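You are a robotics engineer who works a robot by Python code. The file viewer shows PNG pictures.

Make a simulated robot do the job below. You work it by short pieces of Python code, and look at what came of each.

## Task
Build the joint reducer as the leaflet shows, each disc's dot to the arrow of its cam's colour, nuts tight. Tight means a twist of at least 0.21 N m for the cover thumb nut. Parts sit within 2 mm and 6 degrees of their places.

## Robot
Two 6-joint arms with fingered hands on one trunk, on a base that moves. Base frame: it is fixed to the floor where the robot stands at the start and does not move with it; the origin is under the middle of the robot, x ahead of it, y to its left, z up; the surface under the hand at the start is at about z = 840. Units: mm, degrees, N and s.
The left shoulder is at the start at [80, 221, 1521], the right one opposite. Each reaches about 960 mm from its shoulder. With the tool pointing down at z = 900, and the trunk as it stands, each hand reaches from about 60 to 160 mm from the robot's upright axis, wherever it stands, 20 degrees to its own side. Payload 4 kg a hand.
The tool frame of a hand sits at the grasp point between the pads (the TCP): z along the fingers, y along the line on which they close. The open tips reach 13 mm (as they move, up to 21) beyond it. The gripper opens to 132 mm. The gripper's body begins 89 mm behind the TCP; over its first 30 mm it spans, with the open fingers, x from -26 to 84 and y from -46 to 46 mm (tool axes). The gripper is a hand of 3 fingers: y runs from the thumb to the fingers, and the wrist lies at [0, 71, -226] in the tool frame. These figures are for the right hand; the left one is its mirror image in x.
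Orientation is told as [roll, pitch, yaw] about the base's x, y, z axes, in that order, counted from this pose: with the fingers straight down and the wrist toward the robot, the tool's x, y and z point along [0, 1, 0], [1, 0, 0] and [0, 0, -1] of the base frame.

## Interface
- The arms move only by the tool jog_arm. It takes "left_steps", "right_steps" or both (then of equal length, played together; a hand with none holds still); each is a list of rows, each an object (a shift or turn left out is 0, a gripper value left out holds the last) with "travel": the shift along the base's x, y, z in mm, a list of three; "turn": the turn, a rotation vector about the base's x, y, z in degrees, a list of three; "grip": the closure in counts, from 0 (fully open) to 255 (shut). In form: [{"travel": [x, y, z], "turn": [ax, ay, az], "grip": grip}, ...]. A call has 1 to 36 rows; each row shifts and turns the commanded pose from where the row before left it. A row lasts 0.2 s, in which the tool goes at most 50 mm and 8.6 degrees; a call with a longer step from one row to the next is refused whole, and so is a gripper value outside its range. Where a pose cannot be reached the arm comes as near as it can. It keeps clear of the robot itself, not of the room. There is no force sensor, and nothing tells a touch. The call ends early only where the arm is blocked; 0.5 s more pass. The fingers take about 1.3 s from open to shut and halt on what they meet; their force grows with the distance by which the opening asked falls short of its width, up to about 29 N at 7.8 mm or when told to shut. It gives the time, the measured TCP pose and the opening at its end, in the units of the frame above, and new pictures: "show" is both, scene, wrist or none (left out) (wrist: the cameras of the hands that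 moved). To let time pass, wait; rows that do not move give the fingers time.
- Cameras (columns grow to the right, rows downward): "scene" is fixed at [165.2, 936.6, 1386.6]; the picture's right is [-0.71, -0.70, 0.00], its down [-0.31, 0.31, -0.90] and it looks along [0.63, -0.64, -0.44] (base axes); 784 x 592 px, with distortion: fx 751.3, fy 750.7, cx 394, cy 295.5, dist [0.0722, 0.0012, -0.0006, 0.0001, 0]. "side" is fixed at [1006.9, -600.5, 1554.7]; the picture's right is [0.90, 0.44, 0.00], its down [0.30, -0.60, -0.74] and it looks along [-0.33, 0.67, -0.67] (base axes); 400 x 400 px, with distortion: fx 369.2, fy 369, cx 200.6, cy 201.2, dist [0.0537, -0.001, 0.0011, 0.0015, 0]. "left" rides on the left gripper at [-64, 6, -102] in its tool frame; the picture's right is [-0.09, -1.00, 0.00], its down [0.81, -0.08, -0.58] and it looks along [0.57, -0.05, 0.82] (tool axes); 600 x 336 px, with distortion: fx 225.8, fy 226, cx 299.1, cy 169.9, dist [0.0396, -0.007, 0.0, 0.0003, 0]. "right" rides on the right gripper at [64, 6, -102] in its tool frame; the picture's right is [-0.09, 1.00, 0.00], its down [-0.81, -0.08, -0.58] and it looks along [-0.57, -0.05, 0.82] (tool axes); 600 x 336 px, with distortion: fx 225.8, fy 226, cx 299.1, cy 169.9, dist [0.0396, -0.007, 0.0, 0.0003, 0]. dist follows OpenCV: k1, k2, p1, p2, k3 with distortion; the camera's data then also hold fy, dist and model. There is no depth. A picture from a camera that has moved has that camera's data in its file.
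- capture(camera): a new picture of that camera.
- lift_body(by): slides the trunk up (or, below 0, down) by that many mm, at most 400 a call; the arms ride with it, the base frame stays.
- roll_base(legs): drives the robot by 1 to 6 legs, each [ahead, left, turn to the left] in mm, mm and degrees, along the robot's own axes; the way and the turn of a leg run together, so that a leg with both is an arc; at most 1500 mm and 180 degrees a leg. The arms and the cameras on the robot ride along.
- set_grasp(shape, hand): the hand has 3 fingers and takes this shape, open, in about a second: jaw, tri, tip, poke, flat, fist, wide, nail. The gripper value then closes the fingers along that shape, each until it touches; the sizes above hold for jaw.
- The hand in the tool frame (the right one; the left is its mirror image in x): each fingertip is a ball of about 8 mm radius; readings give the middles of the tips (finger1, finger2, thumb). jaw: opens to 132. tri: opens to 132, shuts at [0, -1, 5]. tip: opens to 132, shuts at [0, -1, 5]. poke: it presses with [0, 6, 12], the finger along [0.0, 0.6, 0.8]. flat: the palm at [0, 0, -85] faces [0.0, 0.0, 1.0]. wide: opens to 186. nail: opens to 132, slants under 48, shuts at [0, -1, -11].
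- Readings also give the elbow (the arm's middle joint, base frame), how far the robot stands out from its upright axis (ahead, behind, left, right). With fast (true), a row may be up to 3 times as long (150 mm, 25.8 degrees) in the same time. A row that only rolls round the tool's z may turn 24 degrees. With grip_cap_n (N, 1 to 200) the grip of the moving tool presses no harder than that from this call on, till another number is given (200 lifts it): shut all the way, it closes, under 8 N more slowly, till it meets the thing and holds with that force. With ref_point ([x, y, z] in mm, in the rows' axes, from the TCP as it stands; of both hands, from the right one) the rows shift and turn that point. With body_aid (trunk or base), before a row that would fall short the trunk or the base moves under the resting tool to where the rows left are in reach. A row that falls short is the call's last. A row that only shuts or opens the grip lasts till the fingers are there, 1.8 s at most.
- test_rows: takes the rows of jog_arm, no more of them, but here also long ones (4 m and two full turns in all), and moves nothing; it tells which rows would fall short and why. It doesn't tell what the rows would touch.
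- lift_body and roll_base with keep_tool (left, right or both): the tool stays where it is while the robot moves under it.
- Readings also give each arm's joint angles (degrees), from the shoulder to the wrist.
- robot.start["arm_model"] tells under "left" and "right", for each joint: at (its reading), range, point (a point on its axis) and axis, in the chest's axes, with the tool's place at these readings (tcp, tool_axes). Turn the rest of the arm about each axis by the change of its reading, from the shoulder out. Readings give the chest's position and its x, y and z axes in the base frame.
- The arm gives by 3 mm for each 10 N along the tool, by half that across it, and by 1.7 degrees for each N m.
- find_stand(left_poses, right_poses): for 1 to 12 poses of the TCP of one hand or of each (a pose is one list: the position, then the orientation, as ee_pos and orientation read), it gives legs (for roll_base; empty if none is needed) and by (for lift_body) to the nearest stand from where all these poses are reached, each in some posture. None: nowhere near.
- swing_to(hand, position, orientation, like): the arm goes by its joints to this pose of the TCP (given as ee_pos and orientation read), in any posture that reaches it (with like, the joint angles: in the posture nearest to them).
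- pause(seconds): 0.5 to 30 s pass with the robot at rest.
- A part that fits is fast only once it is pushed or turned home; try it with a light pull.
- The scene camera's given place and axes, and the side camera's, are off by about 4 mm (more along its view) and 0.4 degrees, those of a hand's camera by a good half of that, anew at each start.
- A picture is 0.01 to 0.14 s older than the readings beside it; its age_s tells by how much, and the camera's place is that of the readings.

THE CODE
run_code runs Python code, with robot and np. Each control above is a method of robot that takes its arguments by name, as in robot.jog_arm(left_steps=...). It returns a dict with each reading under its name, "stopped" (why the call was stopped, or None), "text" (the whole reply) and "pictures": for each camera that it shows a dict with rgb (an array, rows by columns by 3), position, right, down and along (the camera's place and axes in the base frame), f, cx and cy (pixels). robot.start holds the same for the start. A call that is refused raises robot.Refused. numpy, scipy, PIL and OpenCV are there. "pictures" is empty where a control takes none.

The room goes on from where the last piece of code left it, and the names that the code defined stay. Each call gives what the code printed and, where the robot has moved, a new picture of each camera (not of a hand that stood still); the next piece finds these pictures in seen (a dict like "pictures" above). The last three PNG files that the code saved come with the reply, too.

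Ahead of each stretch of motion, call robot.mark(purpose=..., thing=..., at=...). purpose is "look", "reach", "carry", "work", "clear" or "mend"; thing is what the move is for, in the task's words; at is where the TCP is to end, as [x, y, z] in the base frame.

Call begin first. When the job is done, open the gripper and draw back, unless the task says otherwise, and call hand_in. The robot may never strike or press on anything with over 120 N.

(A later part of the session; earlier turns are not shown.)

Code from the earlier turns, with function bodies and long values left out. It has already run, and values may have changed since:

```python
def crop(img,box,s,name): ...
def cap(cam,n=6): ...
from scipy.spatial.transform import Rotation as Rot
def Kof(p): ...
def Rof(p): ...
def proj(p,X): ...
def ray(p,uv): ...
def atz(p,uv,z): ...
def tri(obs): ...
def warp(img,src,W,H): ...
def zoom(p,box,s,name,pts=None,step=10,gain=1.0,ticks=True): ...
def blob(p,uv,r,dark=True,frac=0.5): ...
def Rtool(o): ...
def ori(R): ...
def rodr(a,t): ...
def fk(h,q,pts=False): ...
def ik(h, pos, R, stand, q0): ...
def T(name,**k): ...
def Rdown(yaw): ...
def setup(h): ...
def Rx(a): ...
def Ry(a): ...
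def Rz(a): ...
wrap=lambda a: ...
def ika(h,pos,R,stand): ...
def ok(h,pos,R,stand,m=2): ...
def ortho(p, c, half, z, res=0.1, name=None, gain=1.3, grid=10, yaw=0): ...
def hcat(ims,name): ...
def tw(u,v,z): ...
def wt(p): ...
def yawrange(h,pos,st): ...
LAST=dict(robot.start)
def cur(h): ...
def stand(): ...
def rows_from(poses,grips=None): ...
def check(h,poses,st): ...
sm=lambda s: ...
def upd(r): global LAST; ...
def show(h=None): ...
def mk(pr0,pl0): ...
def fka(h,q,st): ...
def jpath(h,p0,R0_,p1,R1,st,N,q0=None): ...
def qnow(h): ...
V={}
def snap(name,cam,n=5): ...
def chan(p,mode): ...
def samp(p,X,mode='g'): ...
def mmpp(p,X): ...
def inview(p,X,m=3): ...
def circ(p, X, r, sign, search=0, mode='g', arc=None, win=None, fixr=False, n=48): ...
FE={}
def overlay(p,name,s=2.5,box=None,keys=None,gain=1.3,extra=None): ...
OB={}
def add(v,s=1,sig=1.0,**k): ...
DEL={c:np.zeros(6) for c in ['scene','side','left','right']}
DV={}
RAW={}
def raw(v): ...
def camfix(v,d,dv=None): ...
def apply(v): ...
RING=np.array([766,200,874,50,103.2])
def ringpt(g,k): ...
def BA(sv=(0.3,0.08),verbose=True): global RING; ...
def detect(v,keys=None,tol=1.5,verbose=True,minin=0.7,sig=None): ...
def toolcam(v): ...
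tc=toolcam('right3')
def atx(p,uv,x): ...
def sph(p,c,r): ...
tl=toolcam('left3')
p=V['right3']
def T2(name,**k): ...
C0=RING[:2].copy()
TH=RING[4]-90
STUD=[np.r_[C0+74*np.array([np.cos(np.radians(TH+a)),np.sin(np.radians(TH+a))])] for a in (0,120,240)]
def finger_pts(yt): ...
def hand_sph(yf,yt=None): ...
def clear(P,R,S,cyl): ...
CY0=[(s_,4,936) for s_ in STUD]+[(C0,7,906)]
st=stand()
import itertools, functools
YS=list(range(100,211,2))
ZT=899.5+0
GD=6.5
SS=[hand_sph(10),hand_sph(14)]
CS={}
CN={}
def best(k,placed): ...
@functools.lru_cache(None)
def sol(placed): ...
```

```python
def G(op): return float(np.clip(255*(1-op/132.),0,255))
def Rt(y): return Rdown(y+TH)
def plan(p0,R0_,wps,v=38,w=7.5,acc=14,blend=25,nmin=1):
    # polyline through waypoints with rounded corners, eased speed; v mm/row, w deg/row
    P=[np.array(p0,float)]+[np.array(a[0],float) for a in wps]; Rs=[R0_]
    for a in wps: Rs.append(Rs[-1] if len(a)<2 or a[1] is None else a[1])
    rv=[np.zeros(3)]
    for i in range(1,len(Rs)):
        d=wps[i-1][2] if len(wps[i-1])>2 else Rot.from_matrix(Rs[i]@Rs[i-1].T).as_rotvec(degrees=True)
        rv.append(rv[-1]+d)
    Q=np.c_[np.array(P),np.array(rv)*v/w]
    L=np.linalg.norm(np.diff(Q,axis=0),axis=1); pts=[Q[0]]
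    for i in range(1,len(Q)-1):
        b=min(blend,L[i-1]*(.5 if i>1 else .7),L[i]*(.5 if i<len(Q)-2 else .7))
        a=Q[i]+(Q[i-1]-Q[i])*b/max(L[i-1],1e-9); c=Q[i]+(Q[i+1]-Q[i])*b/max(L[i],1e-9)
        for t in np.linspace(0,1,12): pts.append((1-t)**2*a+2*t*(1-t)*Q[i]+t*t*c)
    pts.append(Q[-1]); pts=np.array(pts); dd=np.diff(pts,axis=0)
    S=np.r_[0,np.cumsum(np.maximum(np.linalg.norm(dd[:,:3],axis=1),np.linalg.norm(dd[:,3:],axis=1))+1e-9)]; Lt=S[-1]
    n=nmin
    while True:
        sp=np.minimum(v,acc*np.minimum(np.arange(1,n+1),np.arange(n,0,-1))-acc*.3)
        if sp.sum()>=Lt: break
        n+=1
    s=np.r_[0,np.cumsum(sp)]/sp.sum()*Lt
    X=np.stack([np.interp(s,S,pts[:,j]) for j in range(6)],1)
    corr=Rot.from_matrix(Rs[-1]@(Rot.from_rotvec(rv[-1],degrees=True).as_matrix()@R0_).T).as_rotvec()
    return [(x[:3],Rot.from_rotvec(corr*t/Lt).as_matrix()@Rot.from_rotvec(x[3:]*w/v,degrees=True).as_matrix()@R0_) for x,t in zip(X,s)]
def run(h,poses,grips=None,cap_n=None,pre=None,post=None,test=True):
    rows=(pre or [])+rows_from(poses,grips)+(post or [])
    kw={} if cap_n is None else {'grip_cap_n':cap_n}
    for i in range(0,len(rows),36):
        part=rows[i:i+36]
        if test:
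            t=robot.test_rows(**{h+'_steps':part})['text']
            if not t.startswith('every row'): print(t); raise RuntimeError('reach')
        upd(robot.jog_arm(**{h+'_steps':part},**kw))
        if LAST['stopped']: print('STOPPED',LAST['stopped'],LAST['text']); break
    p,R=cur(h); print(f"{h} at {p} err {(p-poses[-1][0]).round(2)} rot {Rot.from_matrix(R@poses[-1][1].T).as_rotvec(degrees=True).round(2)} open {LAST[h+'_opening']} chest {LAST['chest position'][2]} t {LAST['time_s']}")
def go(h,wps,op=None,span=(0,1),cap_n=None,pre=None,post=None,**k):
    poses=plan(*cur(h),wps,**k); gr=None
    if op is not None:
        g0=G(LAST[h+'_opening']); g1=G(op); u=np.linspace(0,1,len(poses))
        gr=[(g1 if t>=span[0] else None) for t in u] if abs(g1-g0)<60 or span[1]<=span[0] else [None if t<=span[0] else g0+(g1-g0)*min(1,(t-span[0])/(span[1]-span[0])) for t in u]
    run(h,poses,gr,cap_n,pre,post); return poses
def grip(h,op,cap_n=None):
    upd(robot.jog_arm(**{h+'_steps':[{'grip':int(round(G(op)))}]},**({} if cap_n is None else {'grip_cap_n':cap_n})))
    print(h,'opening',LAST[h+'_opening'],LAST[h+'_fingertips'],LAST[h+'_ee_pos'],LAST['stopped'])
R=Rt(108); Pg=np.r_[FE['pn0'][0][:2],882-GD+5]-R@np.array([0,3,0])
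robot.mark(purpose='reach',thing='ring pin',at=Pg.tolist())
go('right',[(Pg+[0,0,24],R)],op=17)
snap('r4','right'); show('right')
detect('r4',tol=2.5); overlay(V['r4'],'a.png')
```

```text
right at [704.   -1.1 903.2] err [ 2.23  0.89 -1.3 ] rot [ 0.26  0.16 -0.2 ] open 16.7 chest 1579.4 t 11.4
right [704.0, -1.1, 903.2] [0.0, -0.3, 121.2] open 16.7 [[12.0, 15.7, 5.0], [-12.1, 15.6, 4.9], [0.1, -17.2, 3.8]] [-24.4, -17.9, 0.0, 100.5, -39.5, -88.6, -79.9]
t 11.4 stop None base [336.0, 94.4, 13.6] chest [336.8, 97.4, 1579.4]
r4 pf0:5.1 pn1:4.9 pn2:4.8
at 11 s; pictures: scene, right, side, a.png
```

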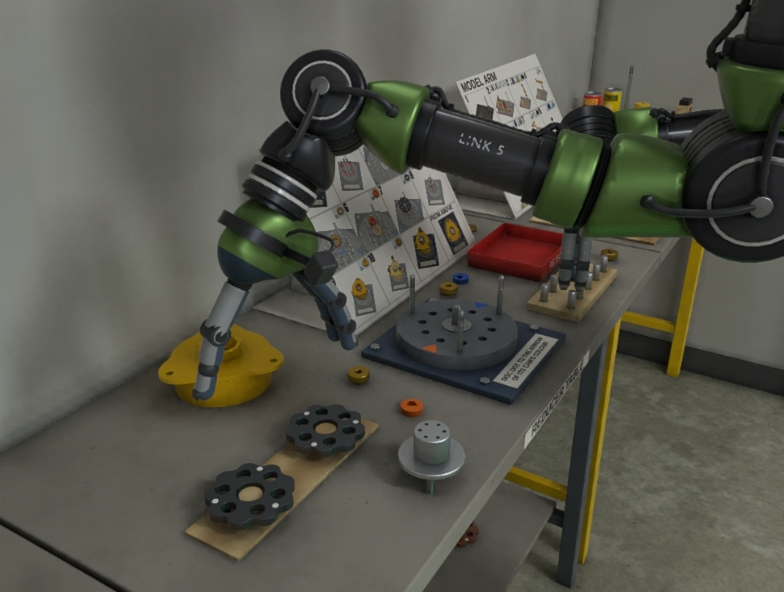

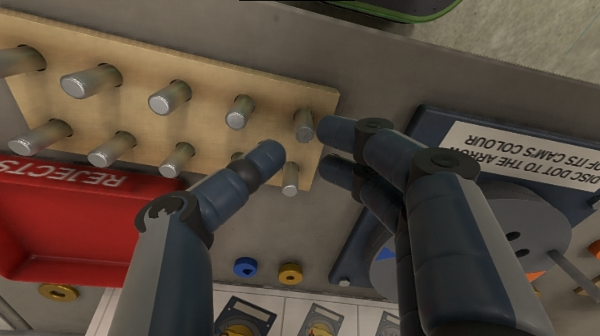

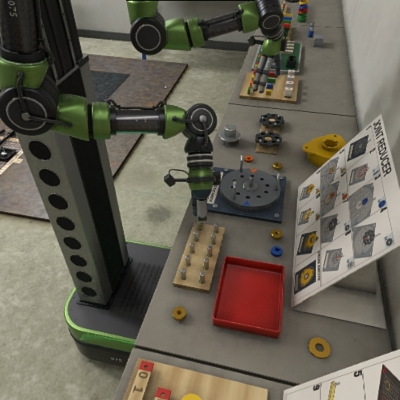

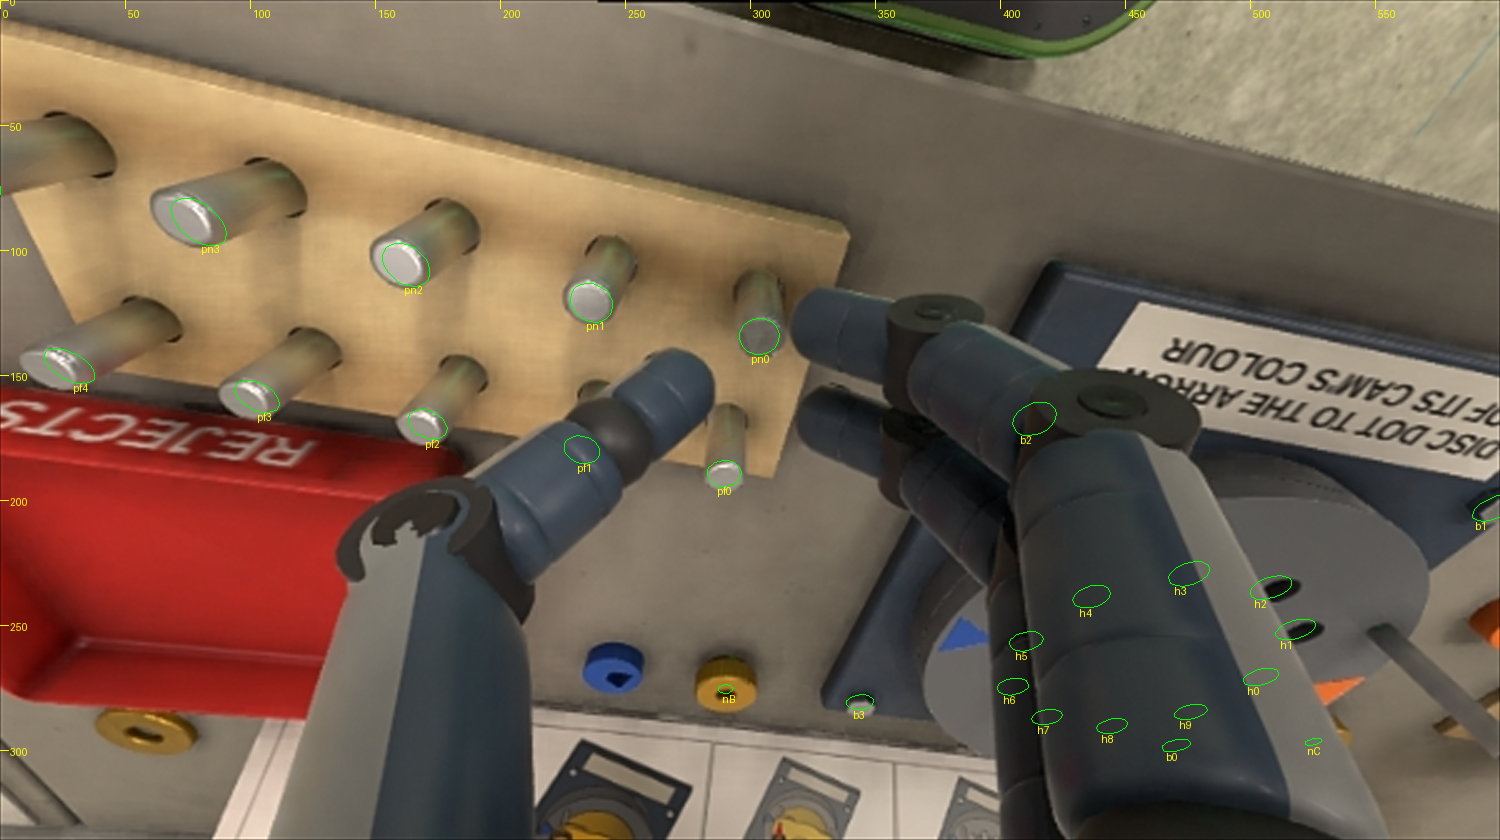

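```python
_snap=snap
def snap(name,cam,n=5):
    RAW.pop(name,None); DV.pop(name,None); _snap(name,cam,n); return apply(name)
for k in list(OB):
    if k[0]=='r4': del OB[k]
apply('r4')
r=robot.capture(camera='right'); print(r['text'])
zoom(V['r4'],(40,70,340,200),5,'a.png',gain=1.1)
overlay(V['r4'],'b.png',5,(300,160,600,310))
overlay(V['r4'],'c.png',5,(40,70,340,200))
```

```text
taken
at 11 s; pictures: a.png, b.png, c.png
```

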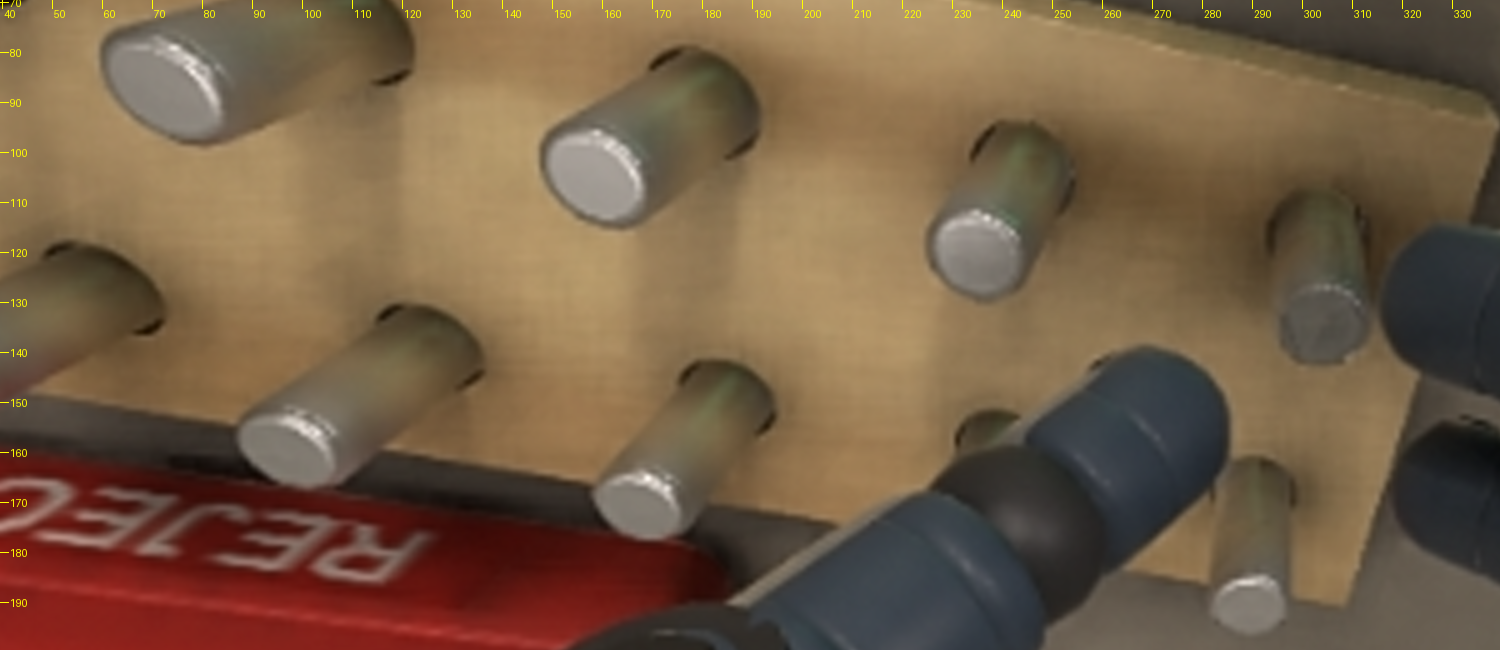

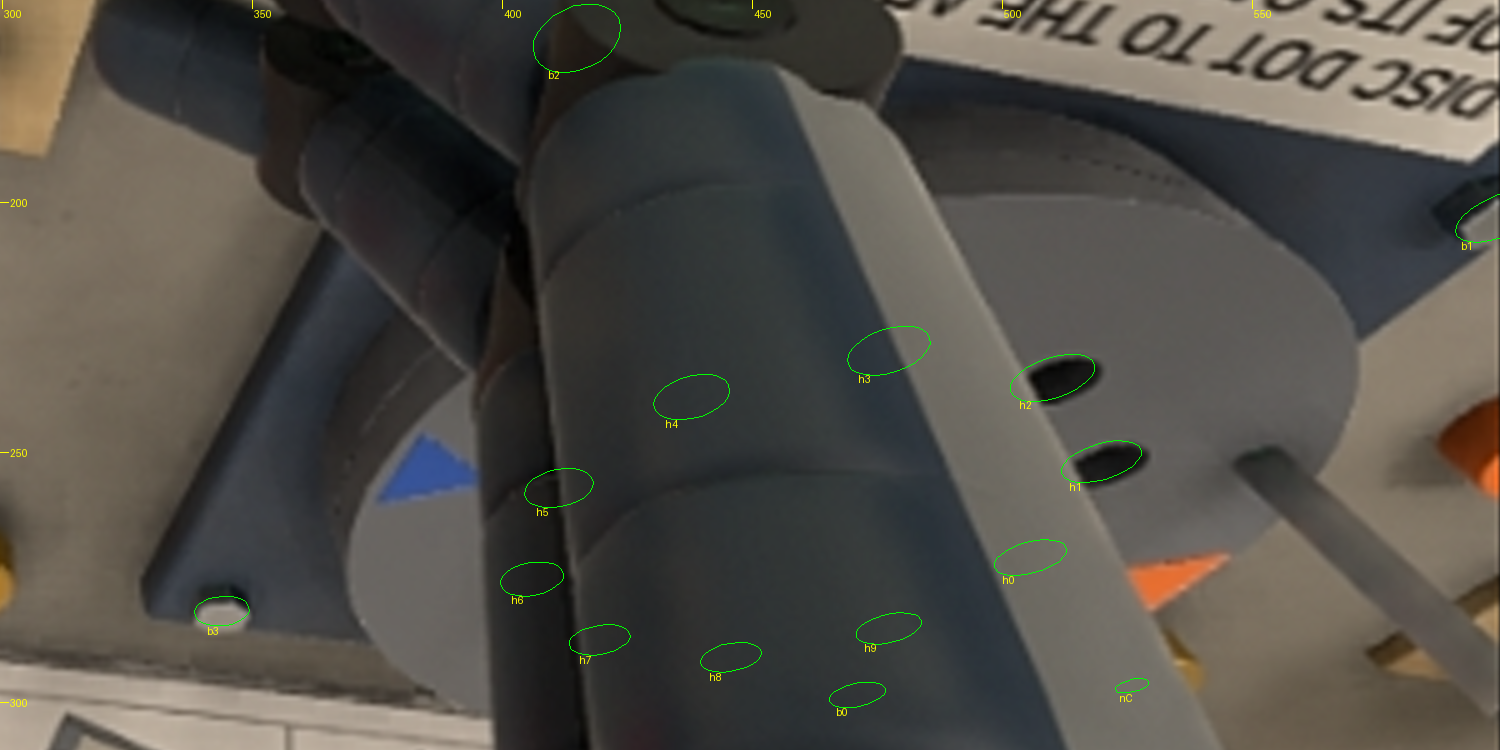

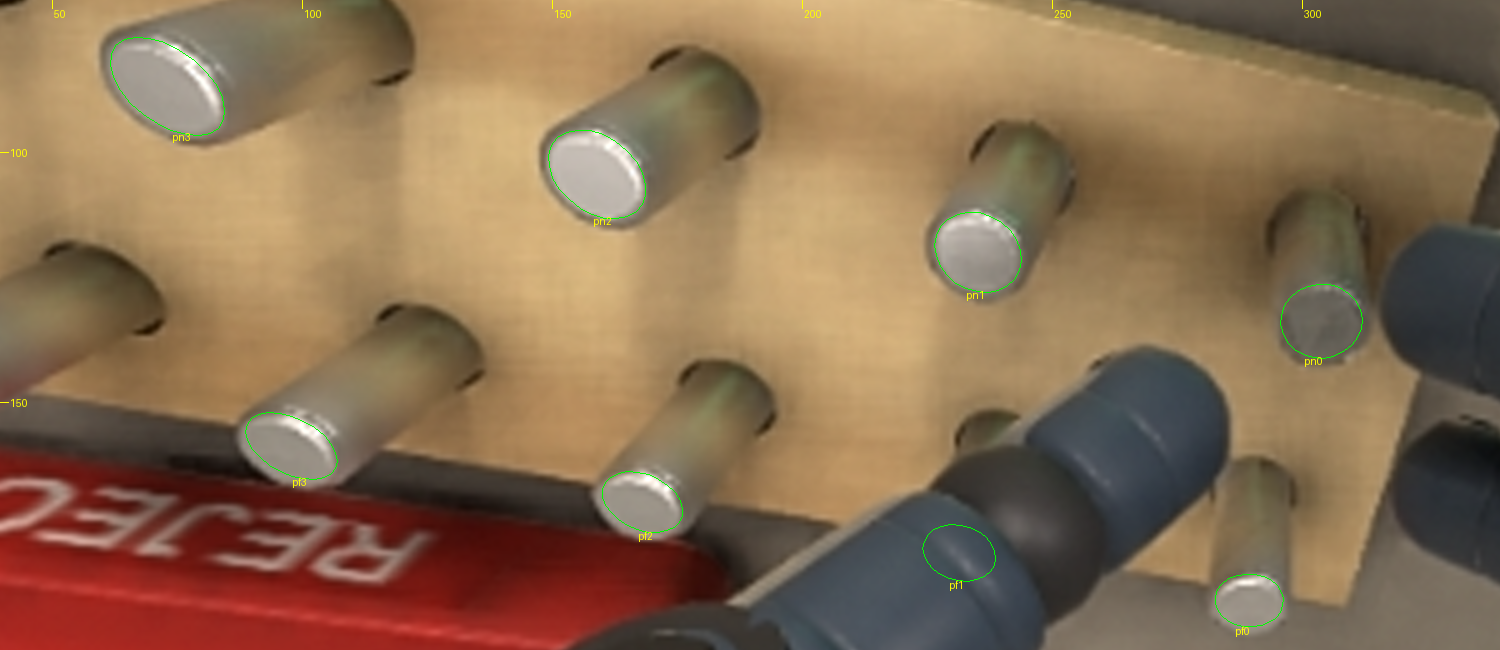

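```python
add('r4',1,0.5,pn0=(303.5,134.2),pn1=(235.2,120.5),pn2=(158.7,105),pn3=(72.8,87.8),pf0=(289,190.8),pf2=(167.8,170.8),pf3=(97.3,159.6),h1=(521.3,252.3),h2=(511.3,235.5),b3=(344,282.7))
OB.pop(('right3','d02'),None)
BA()
Pg=np.r_[FE['pn0'][0][:2],FE['pn0'][0][2]-GD+5]-R@np.array([0,3,0]); print(Pg)
go('right',[(Pg+[0,0,14],R),(Pg,R)],v=12,acc=8)
snap('r5','right'); zoom(V['r5'],(220,80,400,210),7,'a.png',gain=1.4,pts=proj(V['r5'],[FE['pn0'][0]]))
```

```text
scene [ 2.32  2.58 -1.93  0.17 -0.18 -0.02] +- [1.22 1.63 1.29 0.07 0.06 0.06]
side [-0.31 -0.77  3.99  0.07  0.26  0.2 ] +- [2.78 2.89 2.53 0.17 0.16 0.15]
left [ 0.6   1.28 -1.9   0.1   0.04  0.24] +- [0.54 0.76 1.31 0.07 0.06 0.06]
right [-0.84 -0.05  2.78 -0.06 -0.27 -0.15] +- [0.49 0.92 1.26 0.1  0.09 0.07]
ring [762.52 199.83 874.79  49.92 103.4 ] [0.39 0.36 1.58 0.08 0.07]
left0 15 rms 0.08 [-0.26  0.01  0.07 -0.    0.06  0.09] {}
left1 17 rms 0.07 [ 0.24 -0.09  0.08  0.04 -0.04 -0.03] {}
left2 28 rms 0.25 [ 0.03 -0.04 -0.21 -0.01  0.07 -0.02] {}
left3 17 rms 0.13 [ 0.05  0.08  0.08 -0.   -0.01  0.  ] {}
r4 10 rms 0.17 [ 0.05  0.05 -0.18 -0.02  0.03 -0.05] {}
right0 4 rms 0.17 [ 0.02  0.29  0.12  0.06 -0.02  0.01] {}
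right1 4 rms 0.07 [-0.06 -0.29 -0.   -0.09  0.02 -0.03] {}
right2 3 rms 0.09 [ 0.01  0.06  0.04  0.02 -0.02  0.03] {}
right3 17 rms 0.13 [-0.05 -0.07  0.02  0.01  0.04  0.04] {}
scene0 33 rms 0.11  {}
side0 18 rms 0.13  {}
[701.73939084  -2.13628247 880.81755702]
right at [701.5  -2.1 879.7] err [-0.24  0.04 -1.12] rot [-0.31 -0.07  0.3 ] open 16.7 chest 1579.4 t 12.4
at 12 s; pictures: scene, right, side, a.png
```

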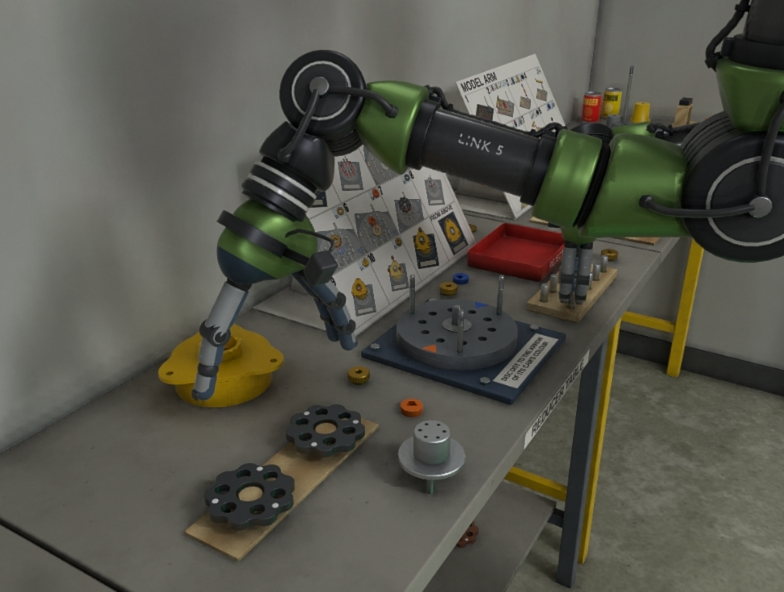

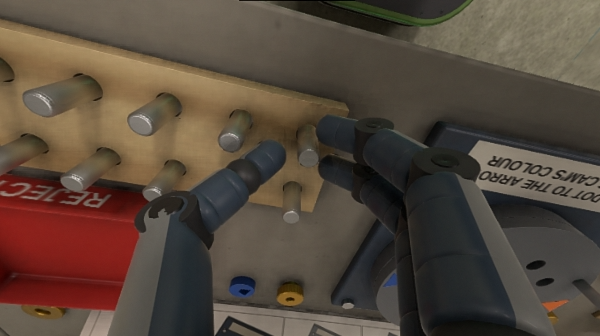

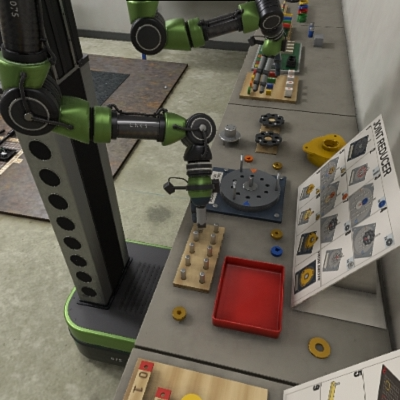

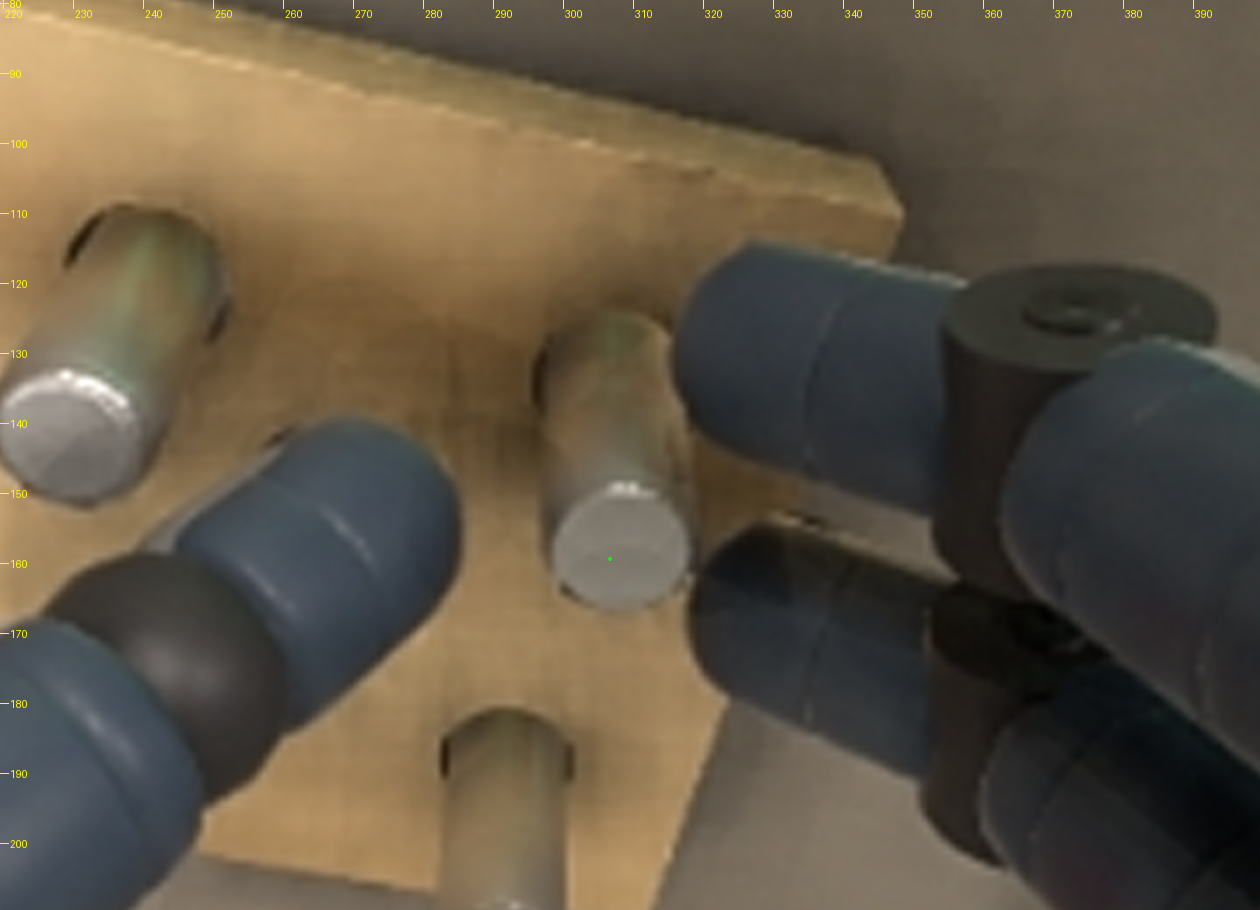

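```python
grip('right',0,cap_n=12)
snap('r6','right'); zoom(V['r6'],(220,80,400,210),7,'a.png',gain=1.4,pts=proj(V['r6'],[FE['pn0'][0]]))
snap('sc6','scene'); snap('sd6','side')
hcat([zoom(V['sc6'],(540,230,620,320),9,None,gain=2),zoom(V['sd6'],(180,190,225,240),16,None,gain=1.5)],'b.png')
```

```text
right opening 0.1 [[11.9, 6.1, 3.7], [-12.7, 10.3, 4.9], [0.2, -5.9, 2.4]] [701.5, -2.2, 879.7] None
at 14 s; pictures: scene, right, side, a.png, b.png
```

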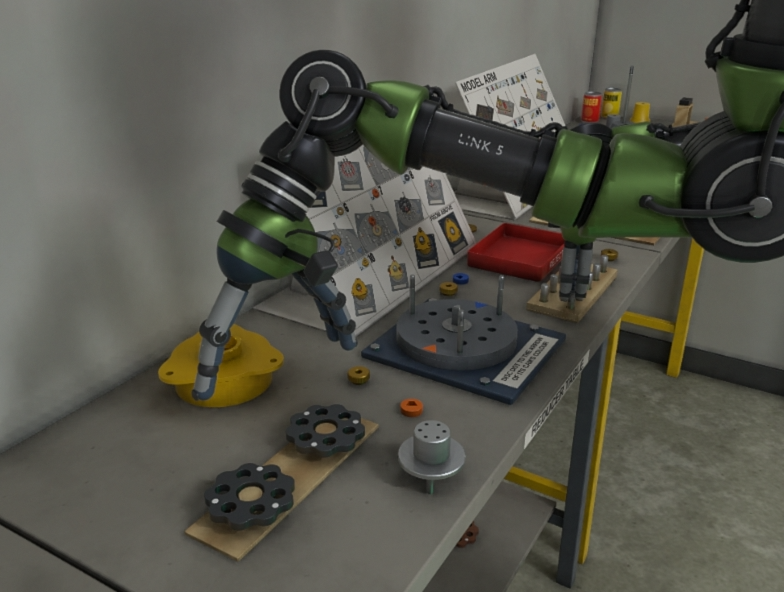

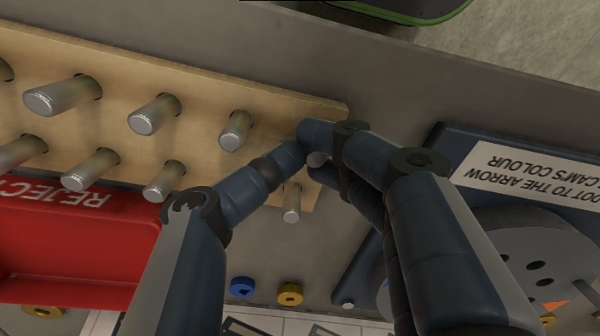

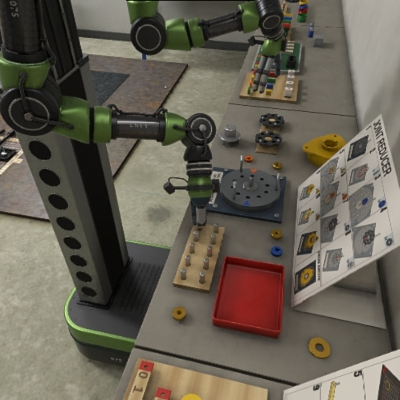

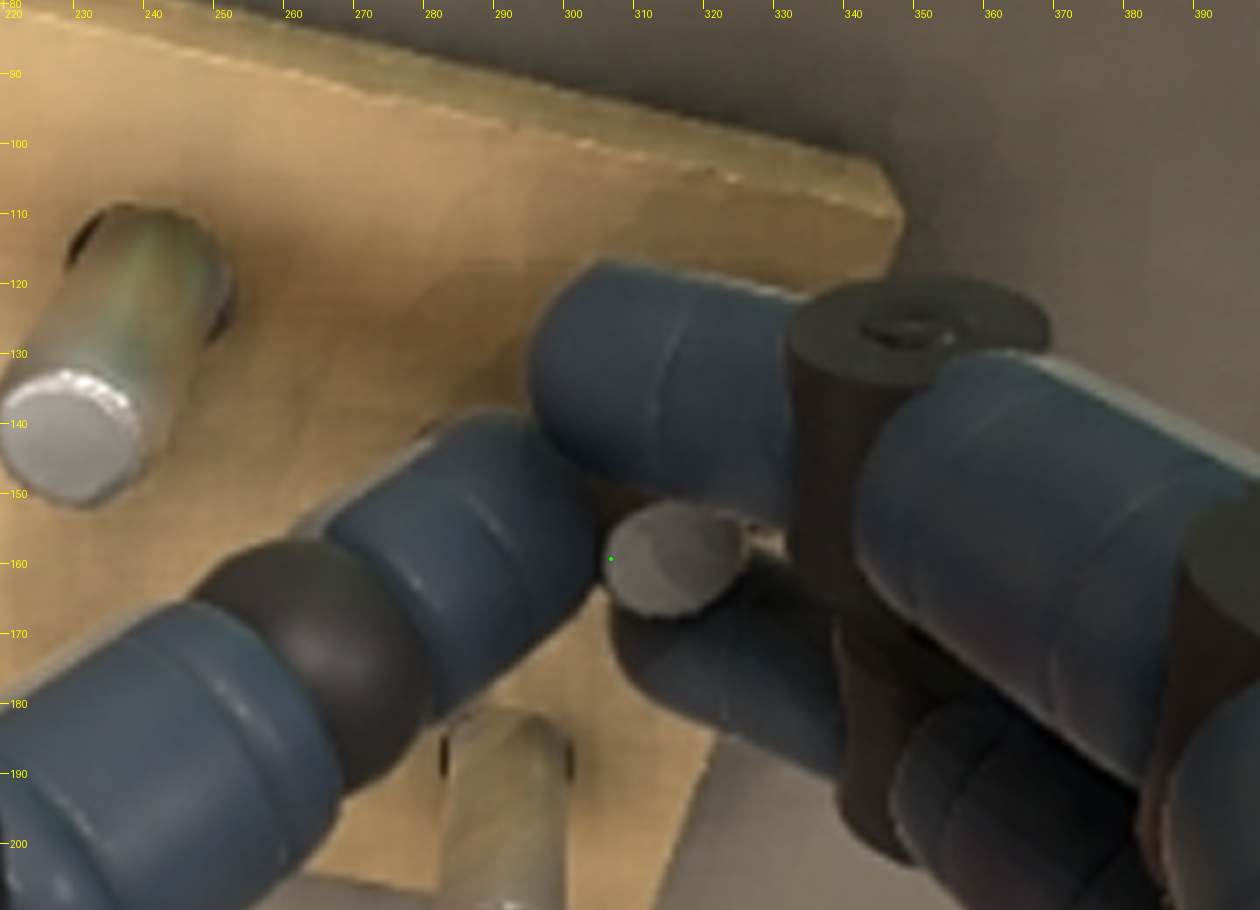

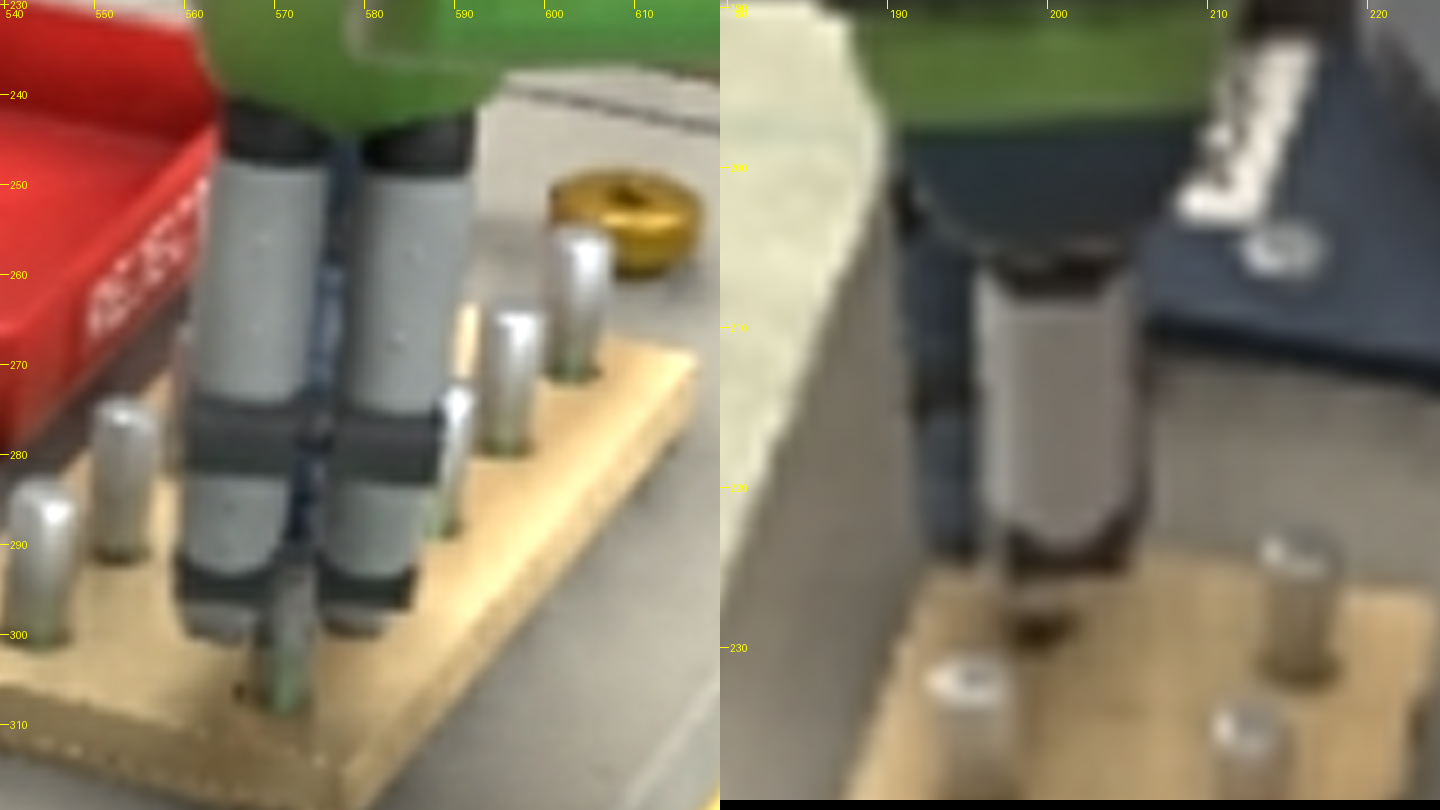

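```python
tc=toolcam('r6'); print('pin top in tool',atz(tc,[(315.5,159.7)],-2.6), 'before',atz(toolcam('r5'),[(308,158.7)],-2.6))
robot.mark(purpose='mend',thing='ring pin',at=Pg.tolist())
grip('right',12)
snap('r7','right'); zoom(V['r7'],(220,80,400,210),7,'a.png',gain=1.4,pts=proj(V['r7'],[FE['pn0'][0]]))
```

```text
pin top in tool [[-0.82307082  7.31905277 -2.6       ]] before [[ 0.16482707  3.50817965 -2.6       ]]
right opening 14.1 [[12.2, 16.5, 4.7], [-11.8, 15.4, 5.3], [-0.2, -15.3, 3.7]] [701.4, -2.1, 879.9] None
at 15 s; pictures: scene, right, side, a.png
```

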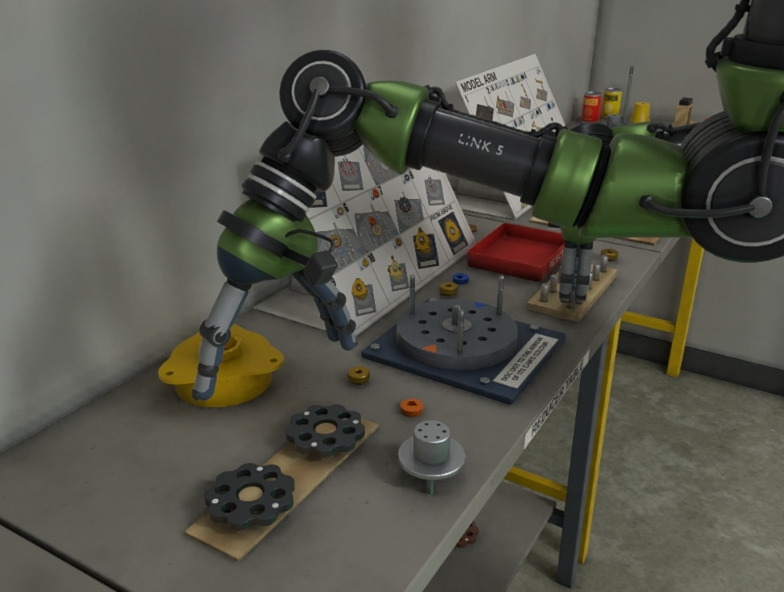

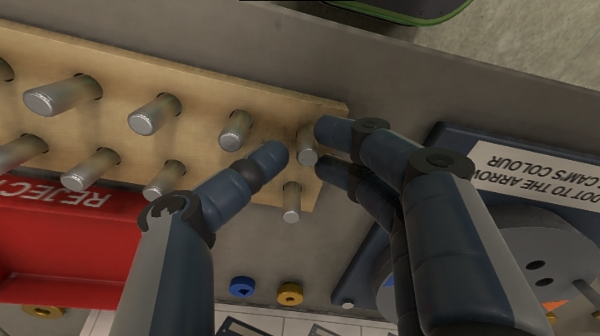

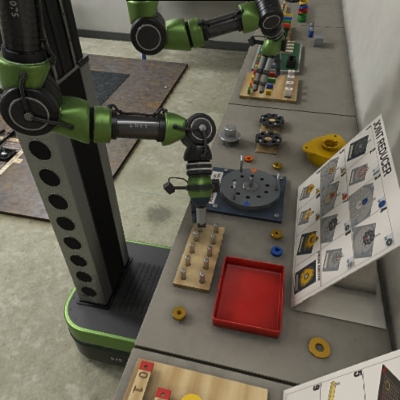

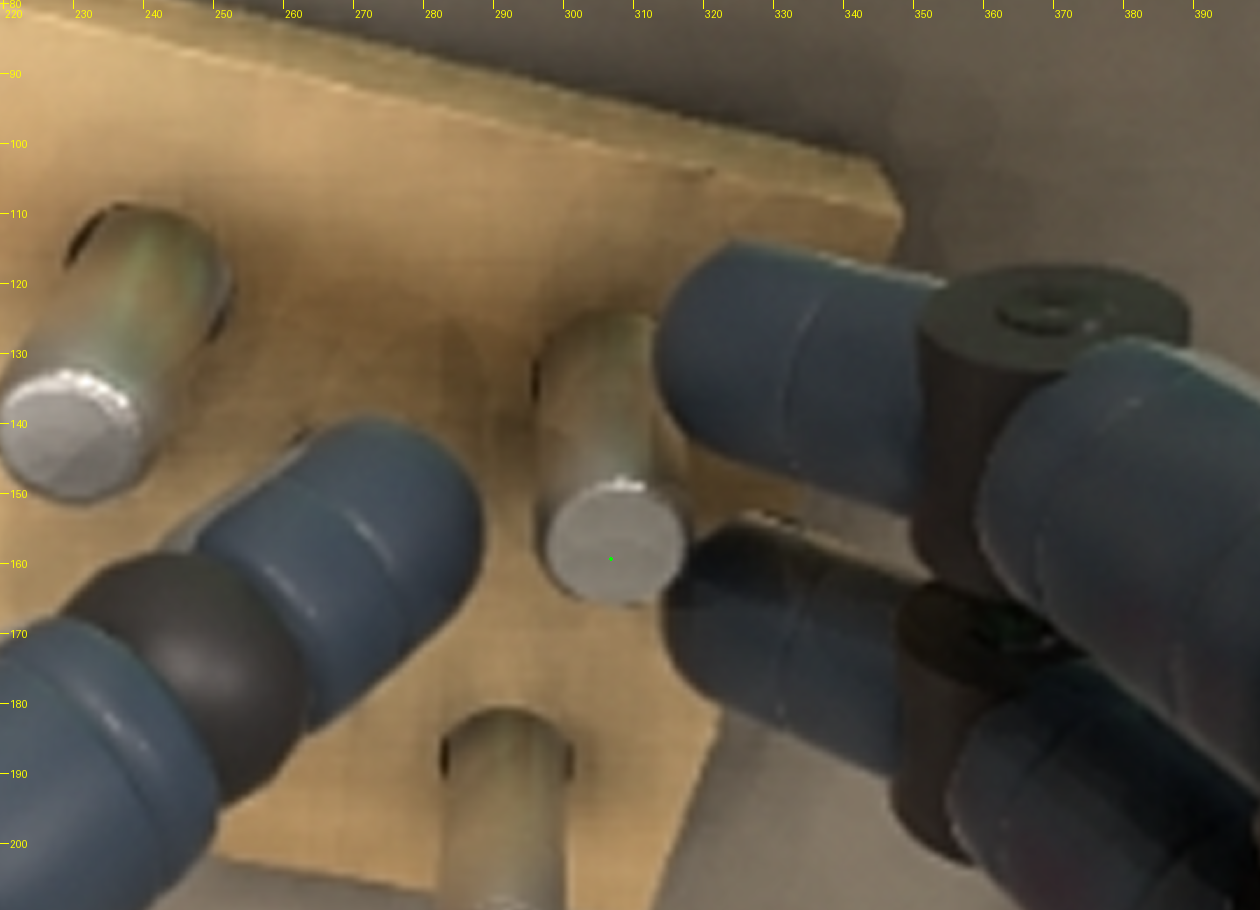

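```python
robot.mark(purpose='reach',thing='ring pin',at=Pg.tolist())
grip('right',2.6)
snap('r8','right'); zoom(V['r8'],(220,80,400,210),7,'a.png',gain=1.4,pts=proj(V['r8'],[FE['pn0'][0]]))
```

```text
right opening 3.2 [[11.9, 8.0, 5.4], [-11.3, 6.8, 4.5], [-0.7, -9.3, 3.1]] [701.4, -2.1, 879.8] None
at 17 s; pictures: scene, right, side, a.png
```

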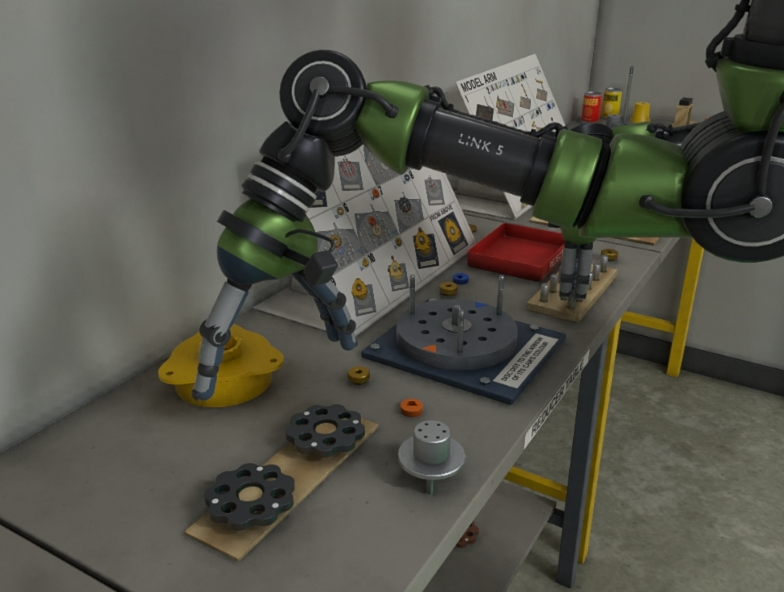

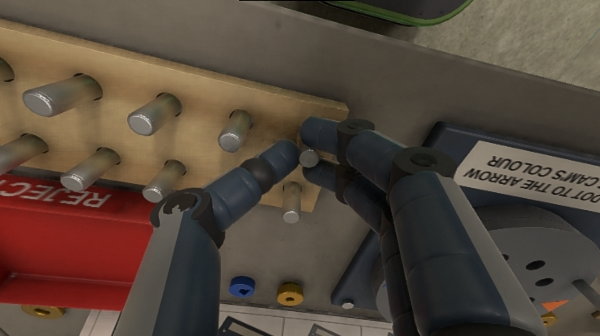

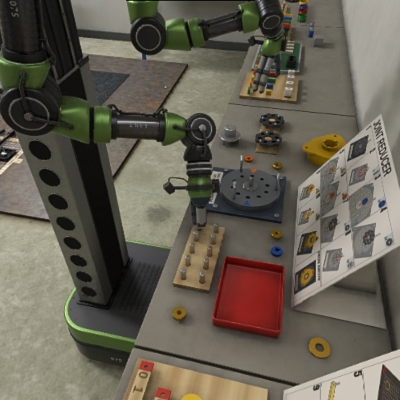

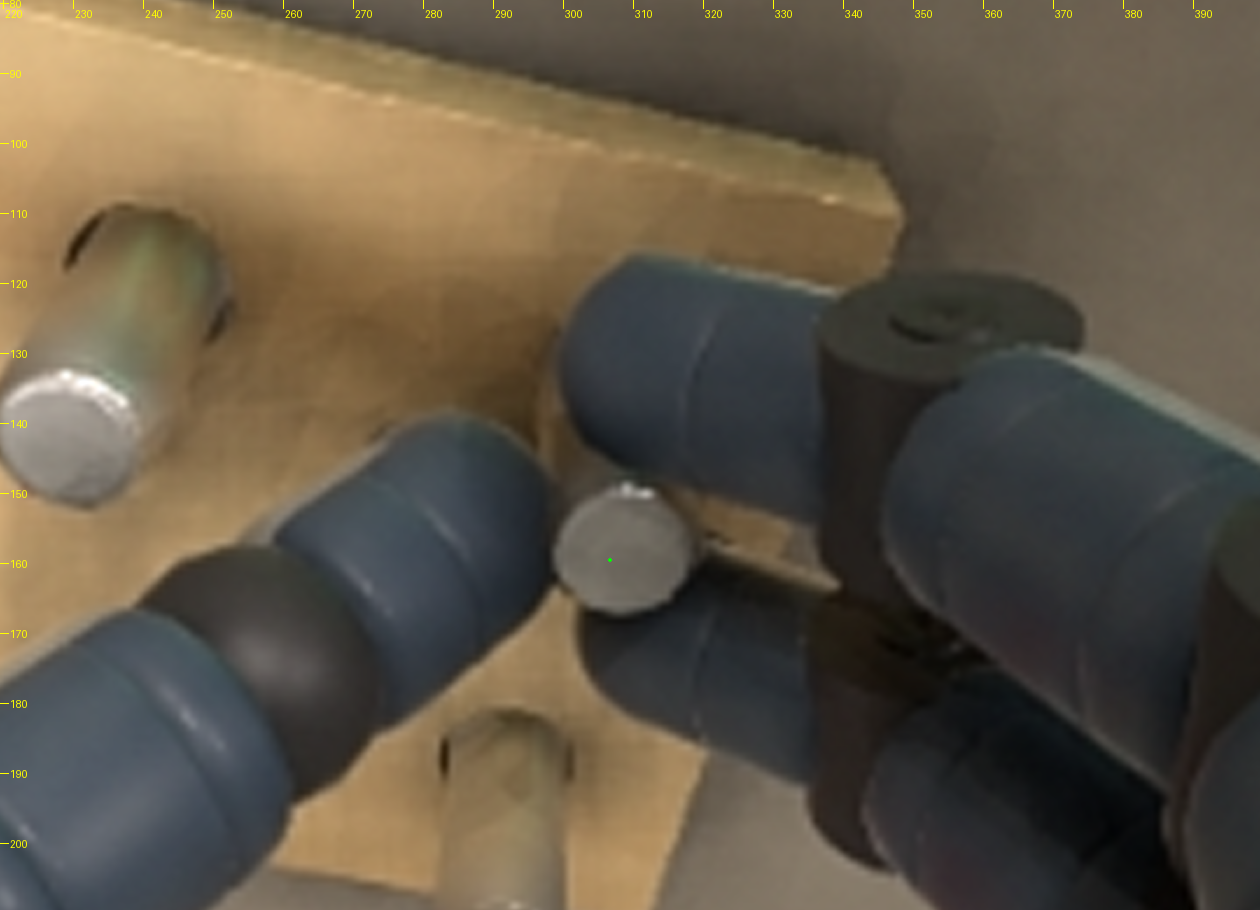

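```python
Pp,Rp=cur('right')
robot.mark(purpose='carry',thing='ring pin',at=[*FE['h8'][0][:2].tolist(),897])
go('right',[(Pp+[0,0,45],None)],v=15,acc=7)
snap('r9','right'); snap('sc9','scene'); snap('sd9','side')
zoom(V['r9'],(220,70,400,200),7,'a.png',gain=1.6)
hcat([zoom(V['sc9'],(540,230,620,320),9,None,gain=2),zoom(V['sd9'],(180,190,225,240),16,None,gain=1.5)],'b.png'); show('right')
```

```text
right at [701.8  -1.7 926.9] err [0.4 0.4 2.1] rot [0. 0. 0.] open 3.3 chest 1579.4 t 18.3
right [701.8, -1.7, 926.9] [0.1, 0.3, 121.7] open 3.3 [[11.9, 8.0, 5.4], [-11.3, 6.8, 4.5], [-0.1, -9.5, 3.5]] [-24.7, -19.0, 0.0, 105.3, -40.0, -91.5, -82.5]
t 18.3 stop None base [336.0, 94.4, 13.6] chest [337.2, 97.6, 1579.4]
at 18 s; pictures: scene, right, side, a.png, b.png
```

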